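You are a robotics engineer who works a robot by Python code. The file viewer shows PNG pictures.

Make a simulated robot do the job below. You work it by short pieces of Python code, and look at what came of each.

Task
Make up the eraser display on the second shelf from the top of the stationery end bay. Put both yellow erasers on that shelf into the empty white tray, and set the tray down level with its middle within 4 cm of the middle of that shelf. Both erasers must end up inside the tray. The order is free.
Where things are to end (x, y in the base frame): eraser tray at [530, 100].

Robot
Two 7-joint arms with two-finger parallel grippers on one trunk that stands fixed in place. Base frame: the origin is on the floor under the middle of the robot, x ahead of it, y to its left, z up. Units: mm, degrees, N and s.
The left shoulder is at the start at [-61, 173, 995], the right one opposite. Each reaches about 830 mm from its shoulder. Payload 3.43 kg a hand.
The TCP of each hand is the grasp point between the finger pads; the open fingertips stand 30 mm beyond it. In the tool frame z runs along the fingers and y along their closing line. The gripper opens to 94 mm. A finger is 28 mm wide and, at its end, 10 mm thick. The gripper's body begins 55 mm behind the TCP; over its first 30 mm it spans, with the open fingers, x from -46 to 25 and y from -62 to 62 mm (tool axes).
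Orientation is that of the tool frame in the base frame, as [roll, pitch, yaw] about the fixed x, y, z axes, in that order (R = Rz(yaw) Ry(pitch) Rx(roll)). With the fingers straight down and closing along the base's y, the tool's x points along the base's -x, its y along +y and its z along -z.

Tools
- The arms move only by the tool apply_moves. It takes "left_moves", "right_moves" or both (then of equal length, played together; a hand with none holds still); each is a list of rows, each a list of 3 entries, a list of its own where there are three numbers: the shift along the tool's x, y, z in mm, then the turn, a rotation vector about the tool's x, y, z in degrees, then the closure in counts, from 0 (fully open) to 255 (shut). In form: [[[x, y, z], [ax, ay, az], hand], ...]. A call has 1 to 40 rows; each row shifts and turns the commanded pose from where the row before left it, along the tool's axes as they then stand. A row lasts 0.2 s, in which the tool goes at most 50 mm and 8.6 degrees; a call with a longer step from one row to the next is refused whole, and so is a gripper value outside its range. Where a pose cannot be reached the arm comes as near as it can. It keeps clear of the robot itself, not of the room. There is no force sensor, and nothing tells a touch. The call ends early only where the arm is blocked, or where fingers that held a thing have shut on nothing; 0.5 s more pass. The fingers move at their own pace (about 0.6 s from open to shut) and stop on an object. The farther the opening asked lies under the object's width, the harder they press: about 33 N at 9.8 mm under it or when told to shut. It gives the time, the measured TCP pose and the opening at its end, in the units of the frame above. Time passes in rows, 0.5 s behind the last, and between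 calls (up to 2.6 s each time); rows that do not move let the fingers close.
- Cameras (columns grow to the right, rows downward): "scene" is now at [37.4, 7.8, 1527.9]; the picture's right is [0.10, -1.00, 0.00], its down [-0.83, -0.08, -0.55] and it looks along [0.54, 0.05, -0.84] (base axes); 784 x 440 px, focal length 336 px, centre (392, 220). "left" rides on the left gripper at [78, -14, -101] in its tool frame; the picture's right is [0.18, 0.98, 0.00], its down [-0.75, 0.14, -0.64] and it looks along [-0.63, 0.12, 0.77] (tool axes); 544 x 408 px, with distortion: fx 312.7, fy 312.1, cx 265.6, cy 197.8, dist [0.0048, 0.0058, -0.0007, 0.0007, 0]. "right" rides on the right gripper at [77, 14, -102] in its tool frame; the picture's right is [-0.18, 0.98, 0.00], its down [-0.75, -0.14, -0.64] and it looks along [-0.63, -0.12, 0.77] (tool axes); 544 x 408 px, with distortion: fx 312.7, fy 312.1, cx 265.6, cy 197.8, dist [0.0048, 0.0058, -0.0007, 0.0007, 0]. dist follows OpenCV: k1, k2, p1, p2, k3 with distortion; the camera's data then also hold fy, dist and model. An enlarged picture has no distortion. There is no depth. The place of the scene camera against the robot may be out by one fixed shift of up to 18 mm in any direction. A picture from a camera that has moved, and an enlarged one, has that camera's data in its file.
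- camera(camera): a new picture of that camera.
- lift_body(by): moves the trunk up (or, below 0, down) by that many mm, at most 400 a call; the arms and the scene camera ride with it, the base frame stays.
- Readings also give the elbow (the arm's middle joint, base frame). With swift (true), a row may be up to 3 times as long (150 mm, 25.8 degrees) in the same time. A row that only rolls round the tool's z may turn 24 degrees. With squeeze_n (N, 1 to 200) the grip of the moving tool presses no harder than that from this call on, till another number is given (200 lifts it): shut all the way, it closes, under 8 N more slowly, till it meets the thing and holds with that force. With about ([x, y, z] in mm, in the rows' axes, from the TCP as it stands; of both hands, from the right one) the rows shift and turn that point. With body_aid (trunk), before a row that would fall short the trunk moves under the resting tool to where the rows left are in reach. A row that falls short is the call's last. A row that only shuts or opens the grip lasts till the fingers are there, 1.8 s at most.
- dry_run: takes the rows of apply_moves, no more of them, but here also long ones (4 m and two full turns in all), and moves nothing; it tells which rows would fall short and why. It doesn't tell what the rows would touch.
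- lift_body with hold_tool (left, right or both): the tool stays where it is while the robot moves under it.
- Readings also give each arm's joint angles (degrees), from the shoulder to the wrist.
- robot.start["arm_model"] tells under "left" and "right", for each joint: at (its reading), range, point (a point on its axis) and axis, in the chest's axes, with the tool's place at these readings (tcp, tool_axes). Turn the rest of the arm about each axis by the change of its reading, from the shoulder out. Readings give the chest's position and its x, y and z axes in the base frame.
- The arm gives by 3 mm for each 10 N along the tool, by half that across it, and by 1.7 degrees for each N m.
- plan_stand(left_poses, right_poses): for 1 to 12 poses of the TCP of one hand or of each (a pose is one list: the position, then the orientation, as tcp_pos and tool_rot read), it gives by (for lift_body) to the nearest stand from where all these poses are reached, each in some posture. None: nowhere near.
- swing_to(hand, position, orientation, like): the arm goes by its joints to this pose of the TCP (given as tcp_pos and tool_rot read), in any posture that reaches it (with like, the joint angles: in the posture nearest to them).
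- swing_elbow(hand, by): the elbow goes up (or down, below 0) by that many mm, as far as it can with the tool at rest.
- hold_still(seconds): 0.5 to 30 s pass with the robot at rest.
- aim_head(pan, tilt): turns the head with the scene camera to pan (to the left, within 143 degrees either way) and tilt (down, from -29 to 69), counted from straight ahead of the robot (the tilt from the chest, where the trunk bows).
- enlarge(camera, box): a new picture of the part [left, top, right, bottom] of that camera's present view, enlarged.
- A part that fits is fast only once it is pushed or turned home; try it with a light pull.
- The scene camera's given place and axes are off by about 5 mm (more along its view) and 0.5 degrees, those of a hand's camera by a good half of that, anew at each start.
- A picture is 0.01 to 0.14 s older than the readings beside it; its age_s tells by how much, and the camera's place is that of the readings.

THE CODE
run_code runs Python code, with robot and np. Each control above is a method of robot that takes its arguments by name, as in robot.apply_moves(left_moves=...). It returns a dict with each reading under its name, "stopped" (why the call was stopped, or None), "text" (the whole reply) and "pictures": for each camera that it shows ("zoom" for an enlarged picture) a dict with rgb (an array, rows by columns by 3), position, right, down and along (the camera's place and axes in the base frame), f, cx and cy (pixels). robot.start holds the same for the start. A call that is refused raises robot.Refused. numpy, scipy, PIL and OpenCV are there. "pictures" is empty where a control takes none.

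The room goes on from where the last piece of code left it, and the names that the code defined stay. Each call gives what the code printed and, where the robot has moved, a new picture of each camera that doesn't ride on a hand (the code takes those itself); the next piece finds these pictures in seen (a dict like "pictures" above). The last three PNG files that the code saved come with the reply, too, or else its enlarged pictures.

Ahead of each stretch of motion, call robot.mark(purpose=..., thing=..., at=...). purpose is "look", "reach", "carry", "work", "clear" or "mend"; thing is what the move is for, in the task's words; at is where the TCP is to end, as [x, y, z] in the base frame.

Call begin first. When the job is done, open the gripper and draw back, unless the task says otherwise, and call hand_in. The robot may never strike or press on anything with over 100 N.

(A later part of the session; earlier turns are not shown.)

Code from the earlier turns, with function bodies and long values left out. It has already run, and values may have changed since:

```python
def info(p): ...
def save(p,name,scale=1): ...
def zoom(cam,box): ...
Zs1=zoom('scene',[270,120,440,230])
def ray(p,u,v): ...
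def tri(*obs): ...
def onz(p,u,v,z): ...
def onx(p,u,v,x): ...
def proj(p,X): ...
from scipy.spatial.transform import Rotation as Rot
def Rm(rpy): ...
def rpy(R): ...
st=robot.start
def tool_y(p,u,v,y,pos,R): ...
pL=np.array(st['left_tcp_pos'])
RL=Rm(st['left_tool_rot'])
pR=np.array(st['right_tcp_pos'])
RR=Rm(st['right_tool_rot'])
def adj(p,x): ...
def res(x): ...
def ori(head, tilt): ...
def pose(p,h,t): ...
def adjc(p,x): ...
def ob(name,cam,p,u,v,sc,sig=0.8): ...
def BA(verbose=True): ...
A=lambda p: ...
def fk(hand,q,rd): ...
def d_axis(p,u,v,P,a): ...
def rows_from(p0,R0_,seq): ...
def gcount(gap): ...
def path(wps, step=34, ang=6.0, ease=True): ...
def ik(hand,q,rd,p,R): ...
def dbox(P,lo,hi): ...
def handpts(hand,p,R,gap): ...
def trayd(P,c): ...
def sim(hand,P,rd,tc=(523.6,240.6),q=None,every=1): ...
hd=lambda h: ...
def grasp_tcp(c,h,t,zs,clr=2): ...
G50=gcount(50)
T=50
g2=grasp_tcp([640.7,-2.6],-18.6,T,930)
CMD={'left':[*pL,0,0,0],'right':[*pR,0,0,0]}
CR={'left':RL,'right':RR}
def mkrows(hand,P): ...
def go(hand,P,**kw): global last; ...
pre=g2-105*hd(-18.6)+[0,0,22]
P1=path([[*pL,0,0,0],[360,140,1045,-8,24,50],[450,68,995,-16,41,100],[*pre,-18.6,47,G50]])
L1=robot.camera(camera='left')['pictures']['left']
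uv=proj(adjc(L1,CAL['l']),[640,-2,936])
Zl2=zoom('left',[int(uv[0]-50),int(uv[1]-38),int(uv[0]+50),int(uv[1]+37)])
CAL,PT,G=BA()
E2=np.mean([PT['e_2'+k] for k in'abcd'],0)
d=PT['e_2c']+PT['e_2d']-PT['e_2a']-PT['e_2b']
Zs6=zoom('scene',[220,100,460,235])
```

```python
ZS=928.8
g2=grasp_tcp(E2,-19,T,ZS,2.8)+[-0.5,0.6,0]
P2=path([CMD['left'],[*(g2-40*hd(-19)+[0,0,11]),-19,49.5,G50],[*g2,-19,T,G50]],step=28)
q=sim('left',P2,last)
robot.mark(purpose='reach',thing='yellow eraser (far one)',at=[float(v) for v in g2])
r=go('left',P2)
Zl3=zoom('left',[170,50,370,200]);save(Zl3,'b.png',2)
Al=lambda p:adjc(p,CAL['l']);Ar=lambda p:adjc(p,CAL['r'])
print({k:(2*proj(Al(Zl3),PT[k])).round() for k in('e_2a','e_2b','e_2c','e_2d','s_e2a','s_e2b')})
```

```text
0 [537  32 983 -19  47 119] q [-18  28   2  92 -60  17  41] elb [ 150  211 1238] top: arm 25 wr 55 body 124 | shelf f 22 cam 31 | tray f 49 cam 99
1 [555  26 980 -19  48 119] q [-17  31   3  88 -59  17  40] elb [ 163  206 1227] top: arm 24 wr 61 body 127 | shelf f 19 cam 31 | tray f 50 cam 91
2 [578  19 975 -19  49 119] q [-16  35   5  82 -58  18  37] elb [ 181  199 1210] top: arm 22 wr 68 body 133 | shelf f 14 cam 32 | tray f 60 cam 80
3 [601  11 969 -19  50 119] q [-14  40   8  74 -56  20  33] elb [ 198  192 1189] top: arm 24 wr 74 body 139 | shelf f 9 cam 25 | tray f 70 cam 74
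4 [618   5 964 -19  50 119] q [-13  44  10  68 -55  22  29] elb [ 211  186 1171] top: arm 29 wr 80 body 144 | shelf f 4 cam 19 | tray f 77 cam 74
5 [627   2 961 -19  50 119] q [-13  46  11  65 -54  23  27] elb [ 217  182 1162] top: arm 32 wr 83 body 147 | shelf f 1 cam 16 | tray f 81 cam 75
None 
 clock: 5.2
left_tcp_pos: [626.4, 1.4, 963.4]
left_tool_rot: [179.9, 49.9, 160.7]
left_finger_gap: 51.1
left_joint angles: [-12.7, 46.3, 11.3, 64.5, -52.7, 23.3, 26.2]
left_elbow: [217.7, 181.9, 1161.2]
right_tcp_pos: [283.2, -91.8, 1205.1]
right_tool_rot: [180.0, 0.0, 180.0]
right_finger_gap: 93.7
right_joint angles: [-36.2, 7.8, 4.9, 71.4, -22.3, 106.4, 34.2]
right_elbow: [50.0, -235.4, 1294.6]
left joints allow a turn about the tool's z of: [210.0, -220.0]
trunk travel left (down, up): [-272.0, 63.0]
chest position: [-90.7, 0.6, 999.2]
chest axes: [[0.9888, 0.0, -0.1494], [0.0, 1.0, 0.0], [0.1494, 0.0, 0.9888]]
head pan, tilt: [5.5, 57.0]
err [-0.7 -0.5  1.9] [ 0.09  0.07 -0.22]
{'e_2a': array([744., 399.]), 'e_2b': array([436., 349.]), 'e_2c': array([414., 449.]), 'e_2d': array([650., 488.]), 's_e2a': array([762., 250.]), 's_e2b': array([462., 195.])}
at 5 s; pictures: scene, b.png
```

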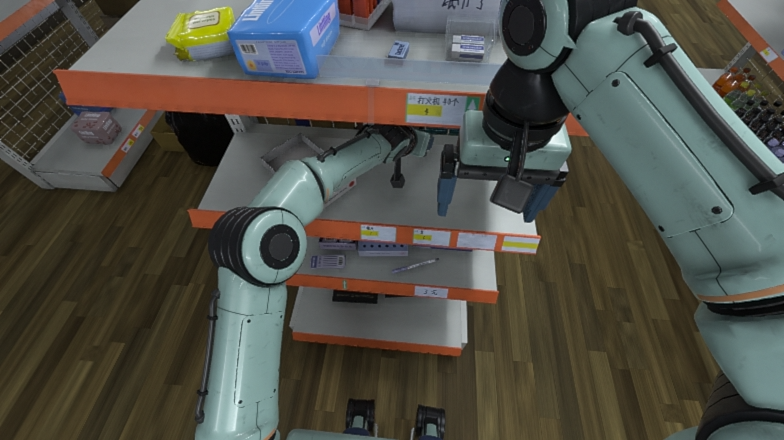

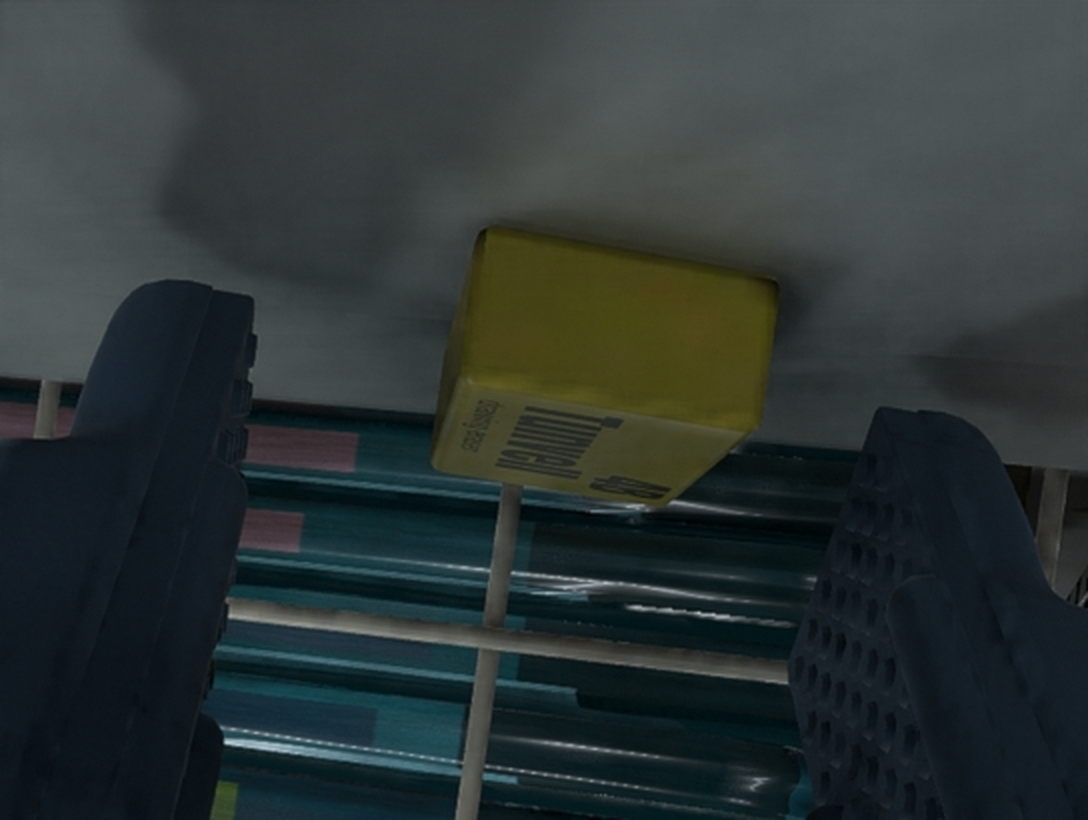

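```python
g2b=g2+[0.3,0.8,-1.0]
robot.mark(purpose='reach',thing='yellow eraser (far one)',at=[float(v) for v in g2b])
r=go('left',np.array([[*g2b,-19,T,gcount(36)],[*g2b,-19,T,255]]),squeeze_n=20)
Zl4=zoom('left',[170,50,370,200]);save(Zl4,'b.png',2)
SH=([384,-262,890],[690,466,ZS])
TC=np.mean([PT[k] for k in('t_bc','t_fc','t_lc','t_rc')],0);print(TC)
U=np.array([0.63,0.7766,0]);V=np.array([0.7766,-0.63,0])
HP=-30
pl=grasp_tcp(TC+8*U,HP,T,ZS+1.5,1.8+1.5)
P3=path([CMD['left'],[*(g2b+[-8,10,13]),-19.5,T,255],[578,95,995,-23,T,255],[545,175,1002,-27,T,255],[*(pl+[5,-14,31]),HP,T,255],[*pl,HP,T,255]],step=30)
q=sim('left',P3,last)
print(robot.dry_run(left_moves=mkrows('left',P3))['text'])
```

```text
None 
 clock: 6.6
left_tcp_pos: [627.9, 2.3, 962.2]
left_tool_rot: [179.9, 49.9, 160.7]
left_finger_gap: 22.0
left_joint angles: [-12.6, 46.3, 11.2, 64.7, -52.7, 23.0, 26.2]
left_elbow: [217.7, 181.9, 1161.2]
right_tcp_pos: [283.2, -91.8, 1205.1]
right_tool_rot: [180.0, 0.0, 180.0]
right_finger_gap: 93.7
right_joint angles: [-36.2, 7.8, 4.9, 71.4, -22.3, 106.4, 34.2]
right_elbow: [50.0, -235.4, 1294.6]
left joints allow a turn about the tool's z of: [210.0, -220.0]
trunk travel left (down, up): [-272.0, 63.0]
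chest position: [-90.7, 0.6, 999.2]
chest axes: [[0.9888, 0.0, -0.1494], [0.0, 1.0, 0.0], [0.1494, 0.0, 0.9888]]
head pan, tilt: [5.5, 57.0]
err [ 0.5 -0.4  1.7] [ 0.09  0.07 -0.22]
[523.86637745 240.18580574 953.30611582]
0 [623   8 969 -19  50 255] q [-12  45  11  66 -52  23  26] elb [ 212  188 1169] top: arm 27 wr 76 body 139 | shelf f 10 cam 25 | tray f 82 cam 70
1 [612  25 980 -20  50 255] q [-10  41  13  71 -52  22  24] elb [ 202  205 1182] top: arm 20 wr 65 body 129 | shelf f 20 cam 36 | tray f 77 cam 58
2 [599  50 987 -21  50 255] q [ -5  36  16  76 -50  21  20] elb [ 189  228 1194] top: arm 16 wr 57 body 121 | shelf f 28 cam 43 | tray f 66 cam 46
3 [586  77 992 -22  50 255] q [  1  33  20  80 -47  20  15] elb [ 176  252 1202] top: arm 15 wr 52 body 116 | shelf f 33 cam 48 | tray f 57 cam 38
4 [574 103 996 -23  50 255] q [  8  30  26  84 -44  19   8] elb [ 162  275 1207] top: arm 16 wr 49 body 112 | shelf f 37 cam 52 | tray f 57 cam 32
5 [563 130 999 -25  50 255] q [ 17  28  33  86 -39  20   0] elb [ 149  297 1209] top: arm 18 wr 45 body 109 | shelf f 40 cam 50 | tray f 45 cam 30
6 [ 552  158 1002  -26   50  255] q [ 26  27  40  88 -34  21  -8] elb [ 136  319 1208] top: arm 21 wr 43 body 107 | shelf f 42 cam 48 | tray f 30 cam 31
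7 [ 541  185 1002  -28   50  255] q [ 36  27  48  90 -30  22 -17] elb [ 122  340 1205] top: arm 25 wr 43 body 107 | shelf f 43 cam 46 | tray f 16 cam 36
8 [ 531  213 1000  -29   50  255] q [ 45  27  55  90 -26  24 -24] elb [ 110  359 1199] top: arm 31 wr 45 body 109 | shelf f 40 cam 43 | tray f 14 cam 49
9 [521 240 994 -30  50 255] q [ 52  29  61  90 -24  26 -31] elb [  99  377 1191] top: arm 39 wr 51 body 115 | shelf f 35 cam 37 | tray f 8 cam 65
10 [518 251 974 -30  50 255] q [ 55  30  62  92 -24  24 -33] elb [  97  386 1183] top: arm 57 wr 70 body 134 | shelf f 15 cam 17 | tray f -10 cam 66
11 [517 253 963 -30  50 255] q [ 55  31  61  93 -24  23 -33] elb [  98  389 1178] top: arm 67 wr 81 body 145 | shelf f 4 cam 6 | tray f -11 cam 66
every row is in reach
at 7 s; pictures: scene, b.png
```

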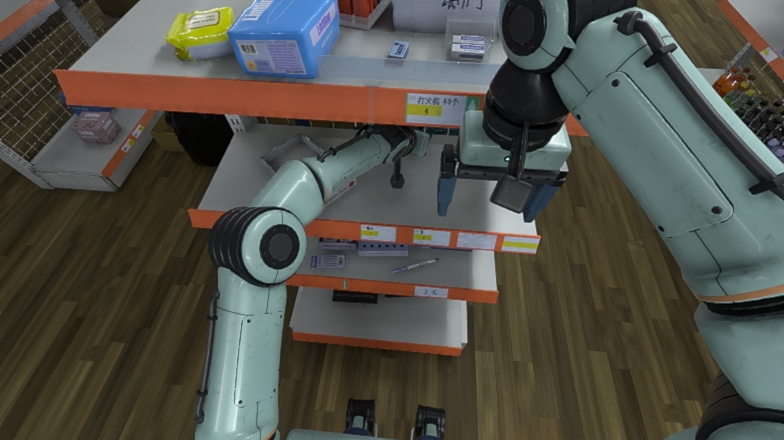

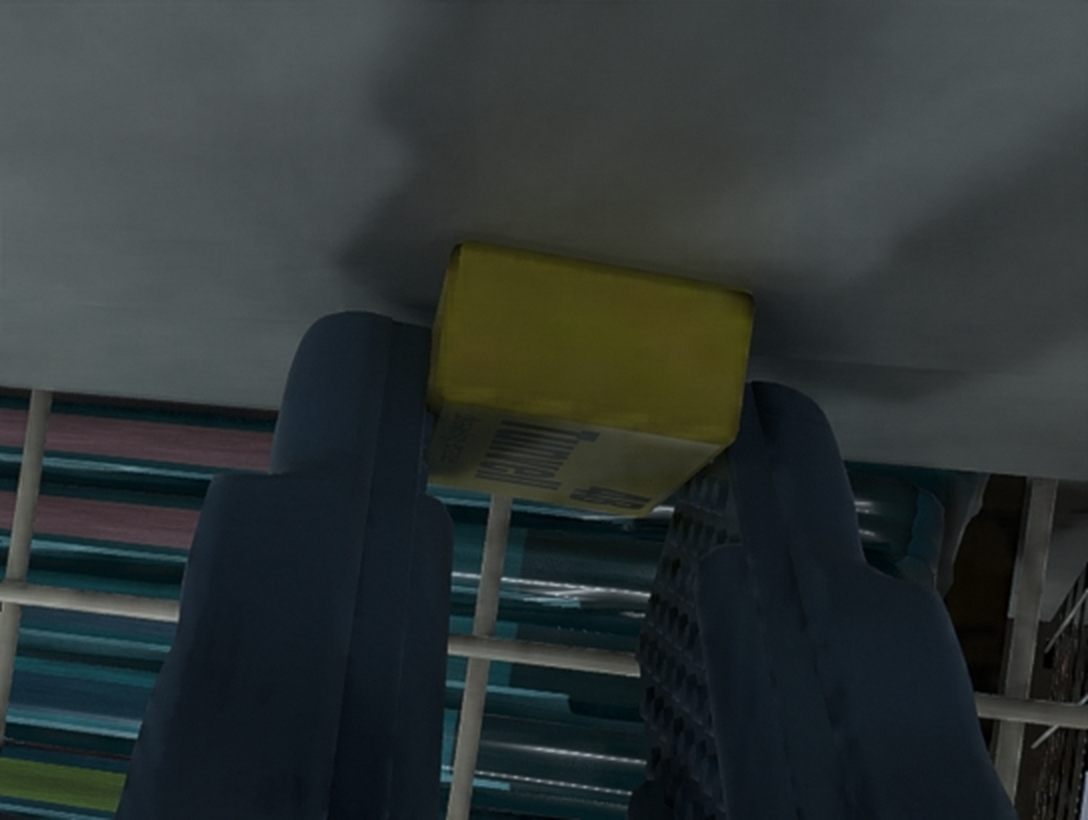

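```python
pl[2]=964.0
P3=path([CMD['left'],[*(g2b+[-8,10,12]),-19.5,T,255],[578,95,990,-23,T,255],[545,175,999,-27,T,255],[*(pl+[5,-14,28]),HP,T,255],[*pl,HP,T,255]],step=30)
robot.mark(purpose='carry',thing='yellow eraser (far one) into the white tray',at=[float(v) for v in pl])
r=go('left',P3)
L5=robot.camera(camera='left')['pictures']['left'];save(L5,'a.png',2)
Zs7=zoom('scene',[220,100,460,235]);save(Zs7,'b.png',2)
```

```text
None 
 clock: 9.6
left_tcp_pos: [516.3, 254.4, 967.2]
left_tool_rot: [179.9, 50.0, 149.6]
left_finger_gap: 22.0
left_joint angles: [55.7, 31.6, 62.4, 92.6, -25.7, 23.2, -32.6]
left_elbow: [99.4, 387.7, 1177.1]
right_tcp_pos: [283.2, -91.7, 1205.2]
right_tool_rot: [180.0, 0.0, 180.0]
right_finger_gap: 93.7
right_joint angles: [-36.2, 7.7, 4.9, 71.5, -22.3, 106.3, 34.2]
right_elbow: [49.0, -237.4, 1294.8]
left joints allow a turn about the tool's z of: [170.0, -260.0]
trunk travel left (down, up): [-272.0, 63.0]
chest position: [-90.6, 0.6, 999.7]
chest axes: [[0.9888, 0.0, -0.1491], [0.0, 1.0, 0.0], [0.1491, 0.0, 0.9888]]
head pan, tilt: [5.5, 57.0]
err [-0.4  0.9  3.2] [ 0.06 -0.03 -0.32]
at 10 s; pictures: scene, a.png, b.png
```

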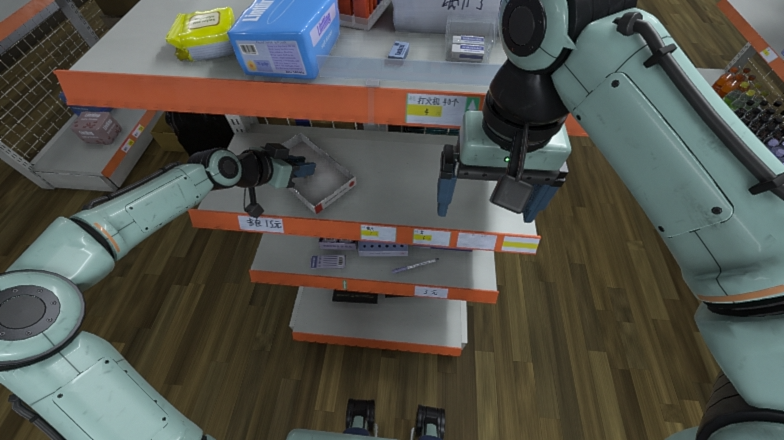

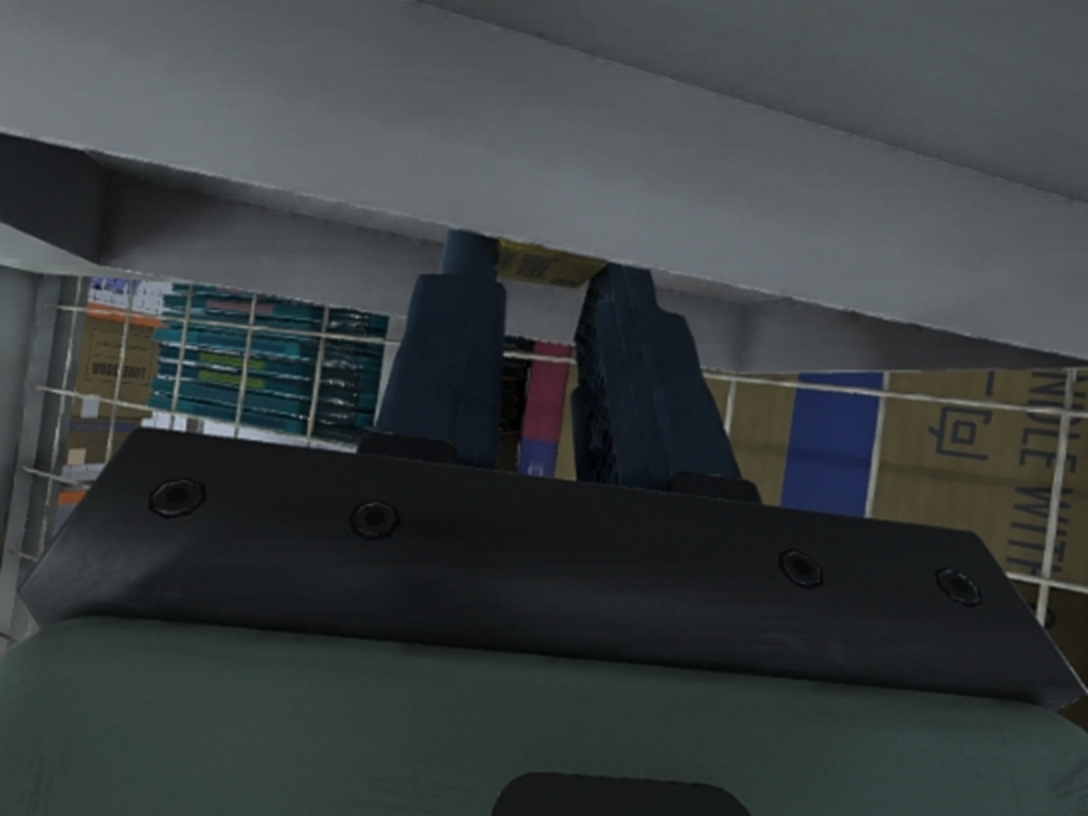

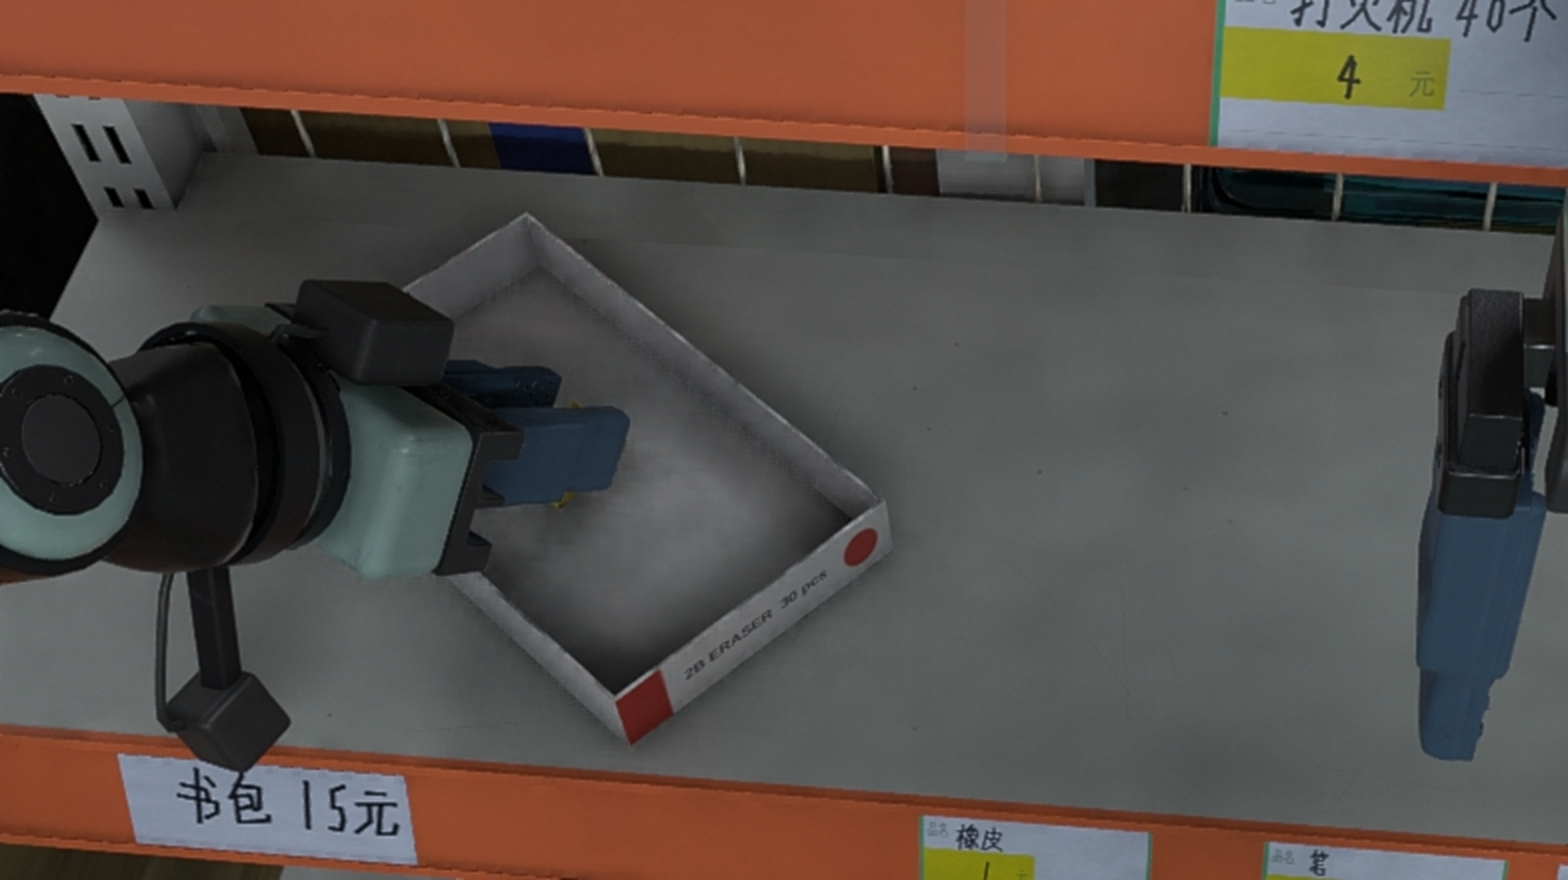

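```python
c=robot.camera(camera='left');print(c['text']);L6=c['pictures']['left'];print(info(L6),info(L5))
print({k:(2*proj(Al(L5),PT[k])).round() for k in('t_rc','t_bc')})
for t in (0.2,0.4,0.6):
    X=PT['t_fc']+(PT['t_lc']-PT['t_fc'])*t
    print((2*proj(Al(L5),X)).round(),(2*proj(Al(L5),X-[0,0,24.7])).round())
print(fk('left',last['left_joint angles'],last)[2])
print('inner floor corner',[onz(A(Zs7),540/2,265/2,z) for z in (929,931,933,935)],onz(A(Zs7),527/2,213/2,953.3))
print([onz(A(Zs7),u/2,v/2,953.3) for u,v in[(614,700),(886,500)]])
```

```text
taken
{'position': array([398.1, 305.3, 971.9]), 'right': array([ 0.3899,  0.9105, -0.1374]), 'down': array([0.0627, 0.1227, 0.9905]), 'along': array([ 0.9187, -0.3948, -0.0092]), 'f': 312.7, 'cx': 265.6, 'cy': 197.8, 'fy': 312.1, 'dist': array([ 0.0048,  0.0058, -0.0007,  0.0007,  0.    ]), 'model': 'radial', 'age_s': 0.067} {'position': array([398.1, 305.3, 971.9]), 'right': array([ 0.3899,  0.9105, -0.1374]), 'down': array([0.0627, 0.1227, 0.9905]), 'along': array([ 0.9187, -0.3948, -0.0092]), 'f': 312.7, 'cx': 265.6, 'cy': 197.8, 'fy': 312.1, 'dist': array([ 0.0048,  0.0058, -0.0007,  0.0007,  0.    ]), 'model': 'radial', 'age_s': 0.067}
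{'t_rc': array([ 98., 259.]), 't_bc': array([739., 369.])}
[ 93. 130.] [128. -97.]
[461. 211.] [489.  15.]
[738. 272.] [762. 100.]
[516.1141898  253.59641012 966.87320757]
inner floor corner [array([629.5, 280.8, 929. ]), array([627.5, 279.8, 931. ]), array([625.5, 278.9, 933. ]), array([623.5, 277.9, 935. ])] [631.4 280.6 953.3]
[array([416.5, 199.7, 953.3]), array([506.3, 126.2, 953.3])]
at 10 s; pictures: none, as the robot has not moved
```

```python
pl2=pl+[0,0,-2.5]
G38=gcount(38)
HT=-39.2;TT=42
WM=np.array([461.7,163.5,0])
gt=grasp_tcp(WM,HT,TT,ZS,4.0)
P4=path([[*pl2,HP,T,G38],[*(pl2+[-6,-8,24]),-31,49,G38],[*(gt+28*U+[0,0,36]),-37,44,G38],[*(gt+2*U+[0,0,28]),HT,TT,G38],[*gt,HT,TT,G38]],step=22)
q=sim('left',P4,last)
robot.mark(purpose='carry',thing='yellow eraser (far one) into the white tray',at=[float(v) for v in pl2])
r=go('left',np.array([[*pl2,HP,T,255],[*pl2,HP,T,G38]]))
```

```text
0 [516 252 969 -30  50 152] q [ 55  31  62  93 -26  24 -32] elb [  97  389 1180] top: arm 62 wr 75 body 139 | shelf f 10 cam 13 | tray f -10 cam 67
1 [512 247 984 -31  49 152] q [ 56  30  64  92 -25  26 -32] elb [  93  385 1188] top: arm 48 wr 59 body 124 | shelf f 24 cam 29 | tray f -1 cam 72
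2 [501 232 993 -33  48 152] q [ 56  27  65  94 -24  28 -31] elb [  89  378 1198] top: arm 38 wr 46 body 113 | shelf f 33 cam 42 | tray f 7 cam 78
3 [489 216 998 -34  46 152] q [ 55  25  65  96 -24  29 -31] elb [  85  371 1208] top: arm 31 wr 37 body 108 | shelf f 37 cam 52 | tray f 11 cam 81
4 [ 477  199 1000  -36   45  152] q [ 55  23  66  98 -23  30 -30] elb [  81  365 1216] top: arm 28 wr 32 body 104 | shelf f 40 cam 60 | tray f 13 cam 84
5 [465 183 999 -38  43 152] q [ 54  22  66 100 -23  30 -29] elb [  78  359 1223] top: arm 27 wr 31 body 104 | shelf f 38 cam 67 | tray f 12 cam 85
6 [455 171 988 -39  42 152] q [ 53  21  65 103 -24  29 -28] elb [  78  356 1225] top: arm 36 wr 40 body 114 | shelf f 27 cam 63 | tray f 1 cam 81
7 [454 170 972 -39  42 152] q [ 52  22  64 104 -25  27 -28] elb [  83  358 1220] top: arm 50 wr 56 body 130 | shelf f 11 cam 51 | tray f -10 cam 73
8 [454 170 964 -39  42 152] q [ 52  23  62 105 -26  25 -28] elb [  85  359 1218] top: arm 57 wr 63 body 138 | shelf f 3 cam 45 | tray f -10 cam 70
None 
 clock: 10.2
left_tcp_pos: [516.7, 253.2, 962.9]
left_tool_rot: [179.9, 50.0, 149.6]
left_finger_gap: 38.0
left_joint angles: [55.8, 31.8, 62.3, 92.8, -25.9, 22.8, -32.7]
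left_elbow: [99.7, 392.3, 1178.0]
right_tcp_pos: [283.1, -91.8, 1205.1]
right_tool_rot: [180.0, 0.0, 180.0]
right_finger_gap: 93.7
right_joint angles: [-36.2, 7.7, 4.9, 71.5, -22.3, 106.3, 34.2]
right_elbow: [49.0, -237.4, 1294.8]
left joints allow a turn about the tool's z of: [170.0, -260.0]
trunk travel left (down, up): [-272.0, 63.0]
chest position: [-90.6, 0.5, 999.7]
chest axes: [[0.9888, 0.0, -0.149], [0.0, 1.0, 0.0001], [0.149, -0.0001, 0.9888]]
head pan, tilt: [5.5, 57.0]
err [ 0.  -0.3  1.4] [ 0.06 -0.03 -0.32]
at 10 s; pictures: scene
```

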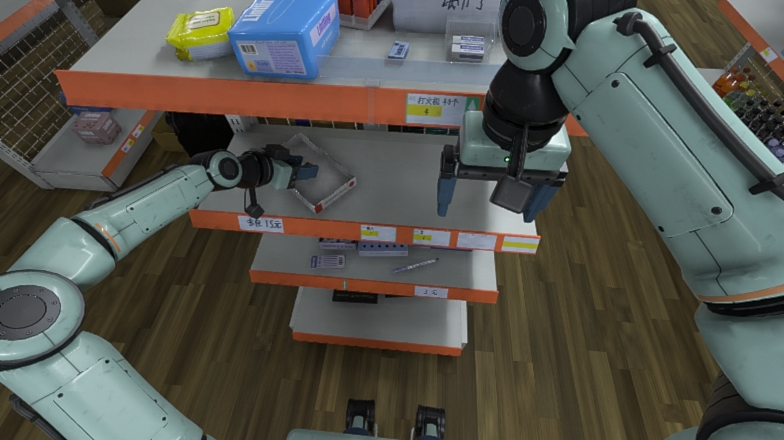

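```python
P4=path([[*pl2,HP,T,G38],[*(pl2+[-5,-4,24]),-31,49,G38],[*(gt+28*U+[0,0,35]),-37,44,G38],[*(gt+3*U+[0,0,27]),HT,TT,G38],[*gt,HT,TT,G38]],step=22)
robot.mark(purpose='reach',thing='white tray',at=[float(v) for v in gt])
r=go('left',P4)
L7=robot.camera(camera='left')['pictures']['left'];save(L7,'a.png',2)
Zs8=zoom('scene',[220,100,460,235]);save(Zs8,'b.png',2)
print({k:(2*proj(Al(L7),PT[k])).round() for k in('t_rc','t_fc')})
```

```text
None 
 clock: 12.6
left_tcp_pos: [455.1, 169.3, 965.0]
left_tool_rot: [179.7, 42.1, 140.4]
left_finger_gap: 38.0
left_joint angles: [52.0, 22.4, 62.4, 104.9, -25.2, 25.6, -28.6]
left_elbow: [85.9, 361.4, 1218.2]
right_tcp_pos: [283.2, -91.7, 1205.1]
right_tool_rot: [180.0, 0.0, 180.0]
right_finger_gap: 93.7
right_joint angles: [-36.2, 7.7, 4.9, 71.5, -22.3, 106.3, 34.2]
right_elbow: [49.0, -237.4, 1294.8]
left joints allow a turn about the tool's z of: [180.0, -240.0]
trunk travel left (down, up): [-272.0, 63.0]
chest position: [-90.6, 0.6, 999.7]
chest axes: [[0.9888, 0.0, -0.1491], [0.0, 1.0, 0.0], [0.1491, 0.0, 0.9888]]
head pan, tilt: [5.5, 57.0]
err [ 1.  -0.4  0.7] [ 0.11 -0.22 -0.2 ]
{'t_rc': array([515., 360.]), 't_fc': array([612., 189.])}
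at 13 s; pictures: scene, a.png, b.png
```

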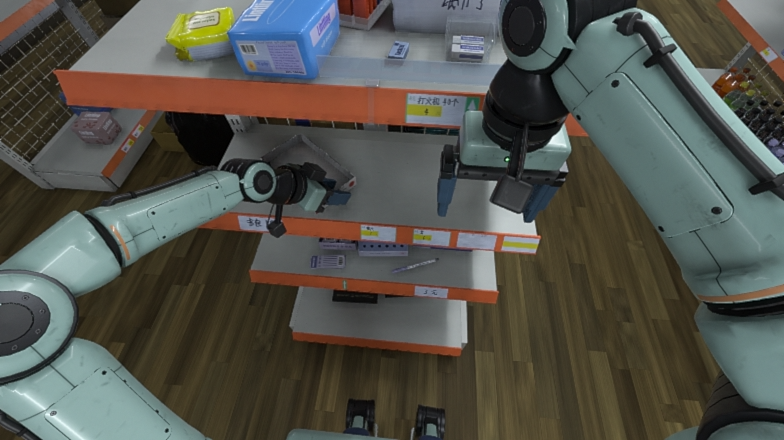

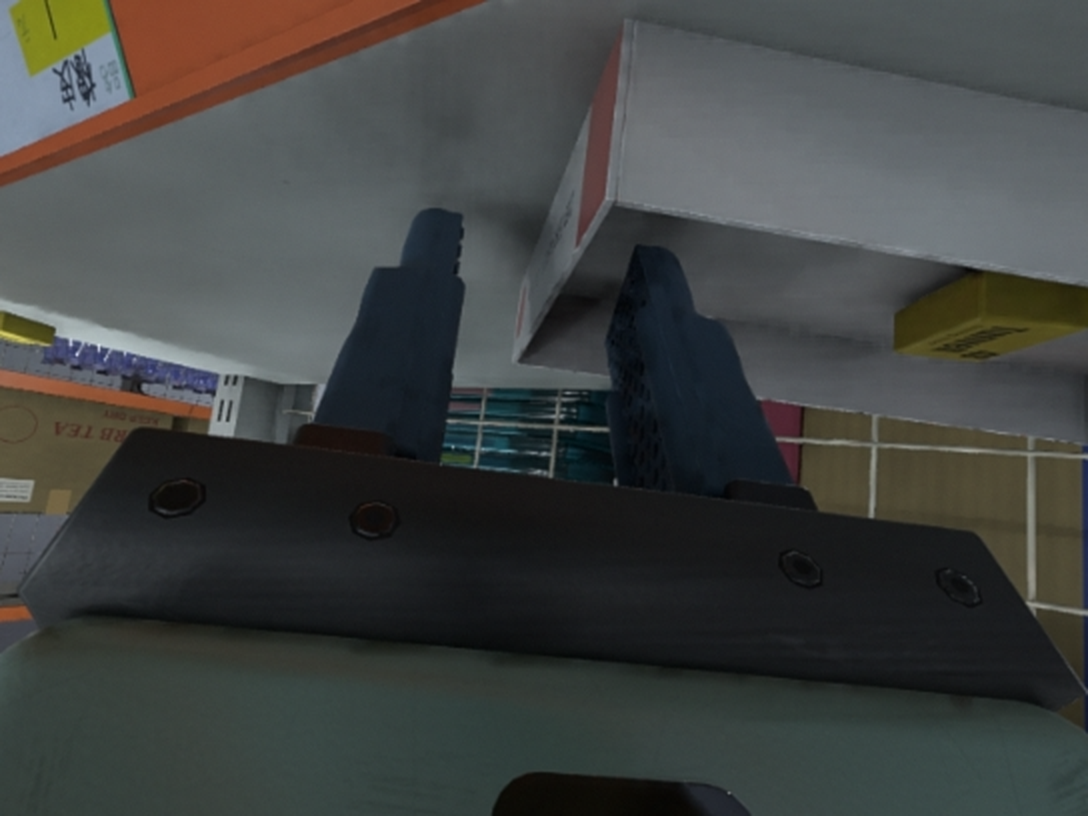

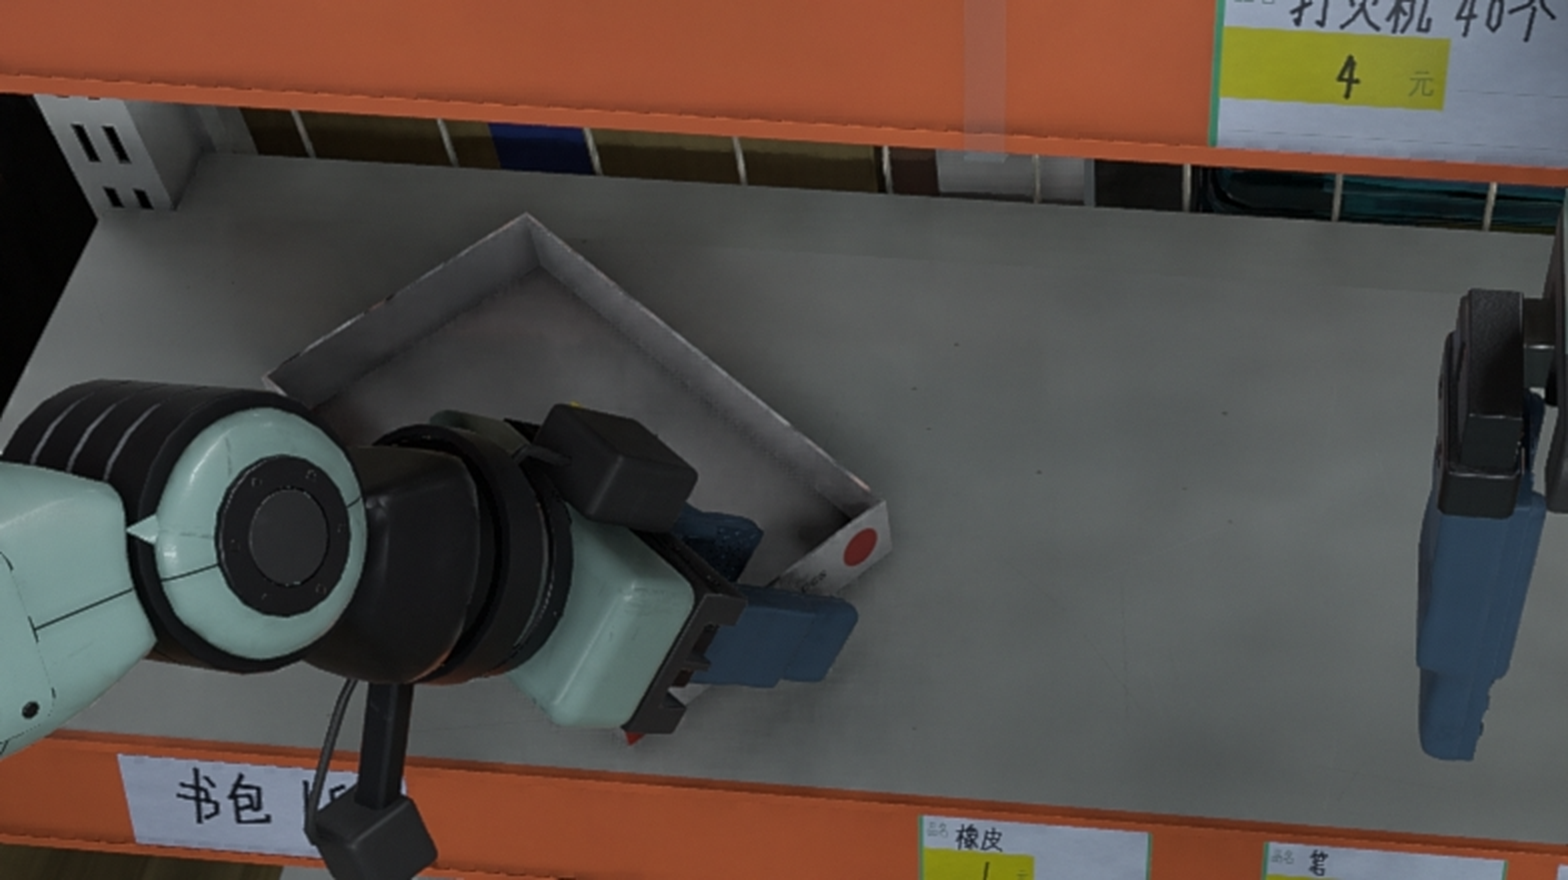

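```python
robot.mark(purpose='reach',thing='white tray',at=[float(v) for v in gt])
r=go('left',np.array([[*gt,HT,TT,255]]),squeeze_n=25)
L8=robot.camera(camera='left')['pictures']['left'];save(L8,'a.png',2)
D=np.array([531,100,0])-[TC[0],TC[1],0]
ge=gt+D+[0,0,0.3]
P5=path([[*gt,HT,TT,255],[*(gt+0.06*D+[0,0,13]),HT,TT,255],[*(gt+0.5*D+[0,0,20]),HT,TT,255],[*(gt+0.94*D+[0,0,12]),HT,TT,255],[*ge,HT,TT,255]],step=18)
q=sim('left',P5,last)
```

```text
None 
 clock: 14.1
left_tcp_pos: [453.6, 169.6, 968.3]
left_tool_rot: [179.9, 42.2, 140.5]
left_finger_gap: 1.9
left_joint angles: [52.1, 22.5, 62.6, 104.7, -25.0, 25.9, -28.7]
left_elbow: [85.9, 361.4, 1218.2]
right_tcp_pos: [283.0, -91.7, 1205.1]
right_tool_rot: [180.0, 0.0, 180.0]
right_finger_gap: 93.7
right_joint angles: [-36.2, 7.7, 4.9, 71.5, -22.3, 106.3, 34.2]
right_elbow: [49.0, -237.4, 1294.8]
left joints allow a turn about the tool's z of: [180.0, -240.0]
trunk travel left (down, up): [-272.0, 63.0]
chest position: [-90.7, 0.6, 999.7]
chest axes: [[0.9889, 0.0, -0.1489], [0.0, 1.0, 0.0], [0.1489, 0.0, 0.9889]]
head pan, tilt: [5.5, 57.0]
err [-0.5 -0.1  4. ] [-0.07 -0.2  -0.23]
0 [454 167 970 -39  42 255] q [ 51  22  62 105 -25  26 -28] elb [  84  356 1221] top: arm 52 wr 58 body 132 | shelf f 9 cam 50 | tray f -10 cam 71
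1 [455 158 978 -39  42 255] q [ 50  21  62 104 -25  27 -26] elb [  84  350 1225] top: arm 45 wr 50 body 124 | shelf f 17 cam 56 | tray f -3 cam 71
2 [456 142 982 -39  42 255] q [ 45  21  59 104 -27  26 -23] elb [  89  342 1229] top: arm 41 wr 46 body 120 | shelf f 21 cam 58 | tray f 8 cam 68
3 [456 125 983 -39  42 255] q [ 41  20  57 105 -29  25 -19] elb [  94  334 1231] top: arm 39 wr 44 body 119 | shelf f 22 cam 59 | tray f 21 cam 67
4 [457 108 984 -39  42 255] q [ 36  20  54 105 -31  25 -15] elb [  99  326 1233] top: arm 38 wr 43 body 118 | shelf f 23 cam 59 | tray f 33 cam 69
5 [458  92 984 -39  42 255] q [ 31  20  50 104 -33  24 -11] elb [ 105  318 1234] top: arm 37 wr 43 body 118 | shelf f 23 cam 58 | tray f 45 cam 73
6 [459  75 983 -39  42 255] q [ 26  21  47 104 -36  24  -7] elb [ 111  310 1234] top: arm 37 wr 44 body 119 | shelf f 22 cam 57 | tray f 52 cam 79
7 [460  59 981 -39  42 255] q [ 22  22  44 104 -39  23  -2] elb [ 118  301 1234] top: arm 38 wr 45 body 121 | shelf f 20 cam 55 | tray f 54 cam 87
8 [461  42 978 -39  42 255] q [ 17  22  41 104 -42  23   2] elb [ 125  292 1233] top: arm 40 wr 49 body 124 | shelf f 17 cam 52 | tray f 56 cam 96
9 [461  33 970 -39  42 255] q [ 14  23  38 104 -45  22   5] elb [ 131  286 1232] top: arm 45 wr 56 body 132 | shelf f 9 cam 45 | tray f 55 cam 101
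10 [461  30 965 -39  42 255] q [ 12  24  37 104 -46  21   7] elb [ 134  283 1231] top: arm 49 wr 61 body 137 | shelf f 4 cam 41 | tray f 53 cam 101
at 14 s; pictures: scene, a.png
```

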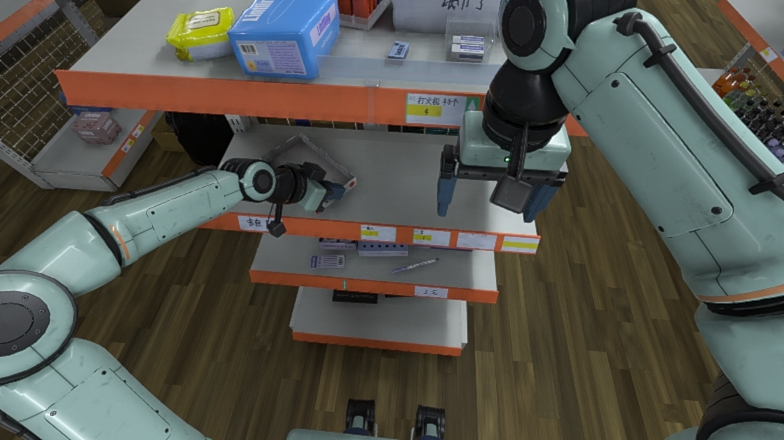

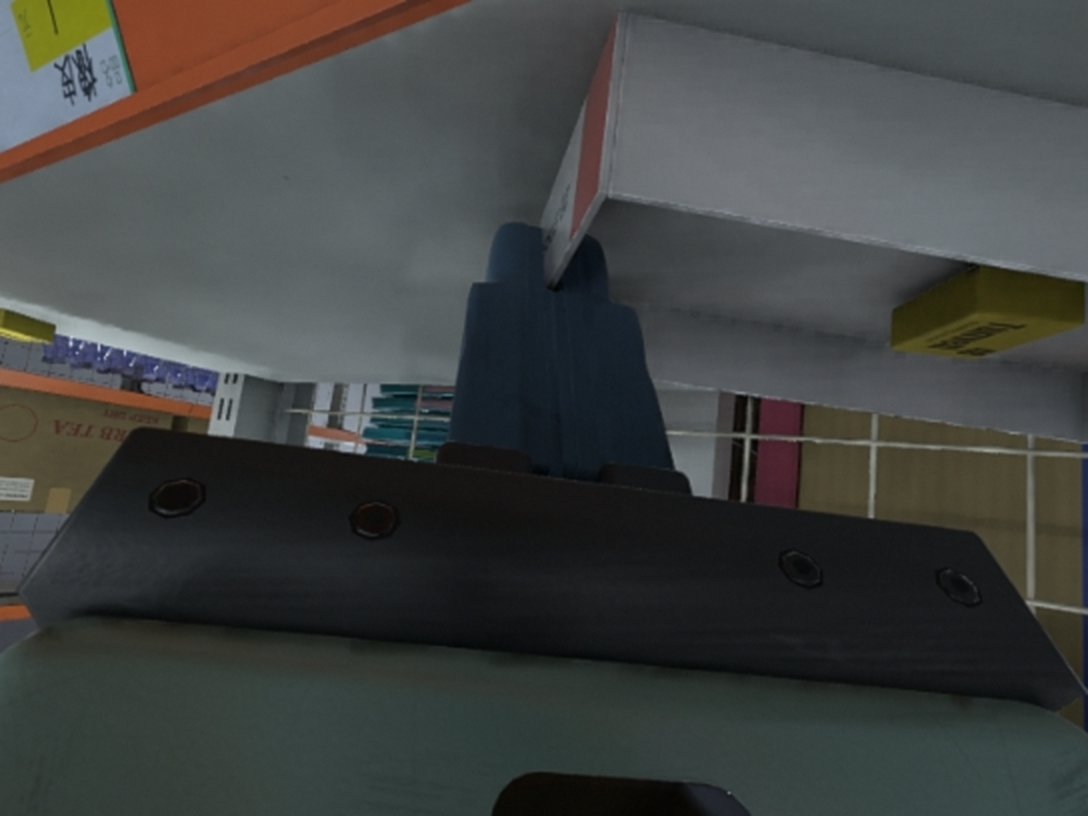

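```python
robot.mark(purpose='carry',thing='white tray to the middle of the shelf',at=[float(v) for v in ge])
r=go('left',P5)
L9=robot.camera(camera='left')['pictures']['left'];save(L9,'a.png',2)
Zs9=zoom('scene',[260,100,500,235]);save(Zs9,'b.png',2)
print({k:(2*proj(A(Zs9),PT[k]+D)).round() for k in('t_rc','t_fc','t_bc','t_lc')})
```

```text
None 
 clock: 16.7
left_tcp_pos: [461.7, 28.9, 968.2]
left_tool_rot: [179.9, 42.1, 140.5]
left_finger_gap: 1.9
left_joint angles: [12.1, 23.4, 36.3, 104.2, -44.8, 20.5, 5.4]
left_elbow: [129.6, 284.0, 1232.7]
right_tcp_pos: [282.9, -91.6, 1205.2]
right_tool_rot: [180.0, 0.0, 180.0]
right_finger_gap: 93.7
right_joint angles: [-36.2, 7.7, 4.9, 71.5, -22.3, 106.3, 34.2]
right_elbow: [49.0, -237.4, 1294.8]
left joints allow a turn about the tool's z of: [200.0, -260.0]
trunk travel left (down, up): [-272.0, 63.0]
chest position: [-90.8, 0.7, 999.7]
chest axes: [[0.9889, 0.0, -0.1488], [0.0, 1.0, -0.0001], [0.1488, 0.0001, 0.9889]]
head pan, tilt: [5.5, 57.0]
err [ 0.5 -0.6  3.6] [-0.01 -0.12 -0.23]
{'t_rc': array([1041.,  514.]), 't_fc': array([794., 716.]), 't_bc': array([641., 224.]), 't_lc': array([397., 389.])}
at 17 s; pictures: scene, a.png, b.png
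```

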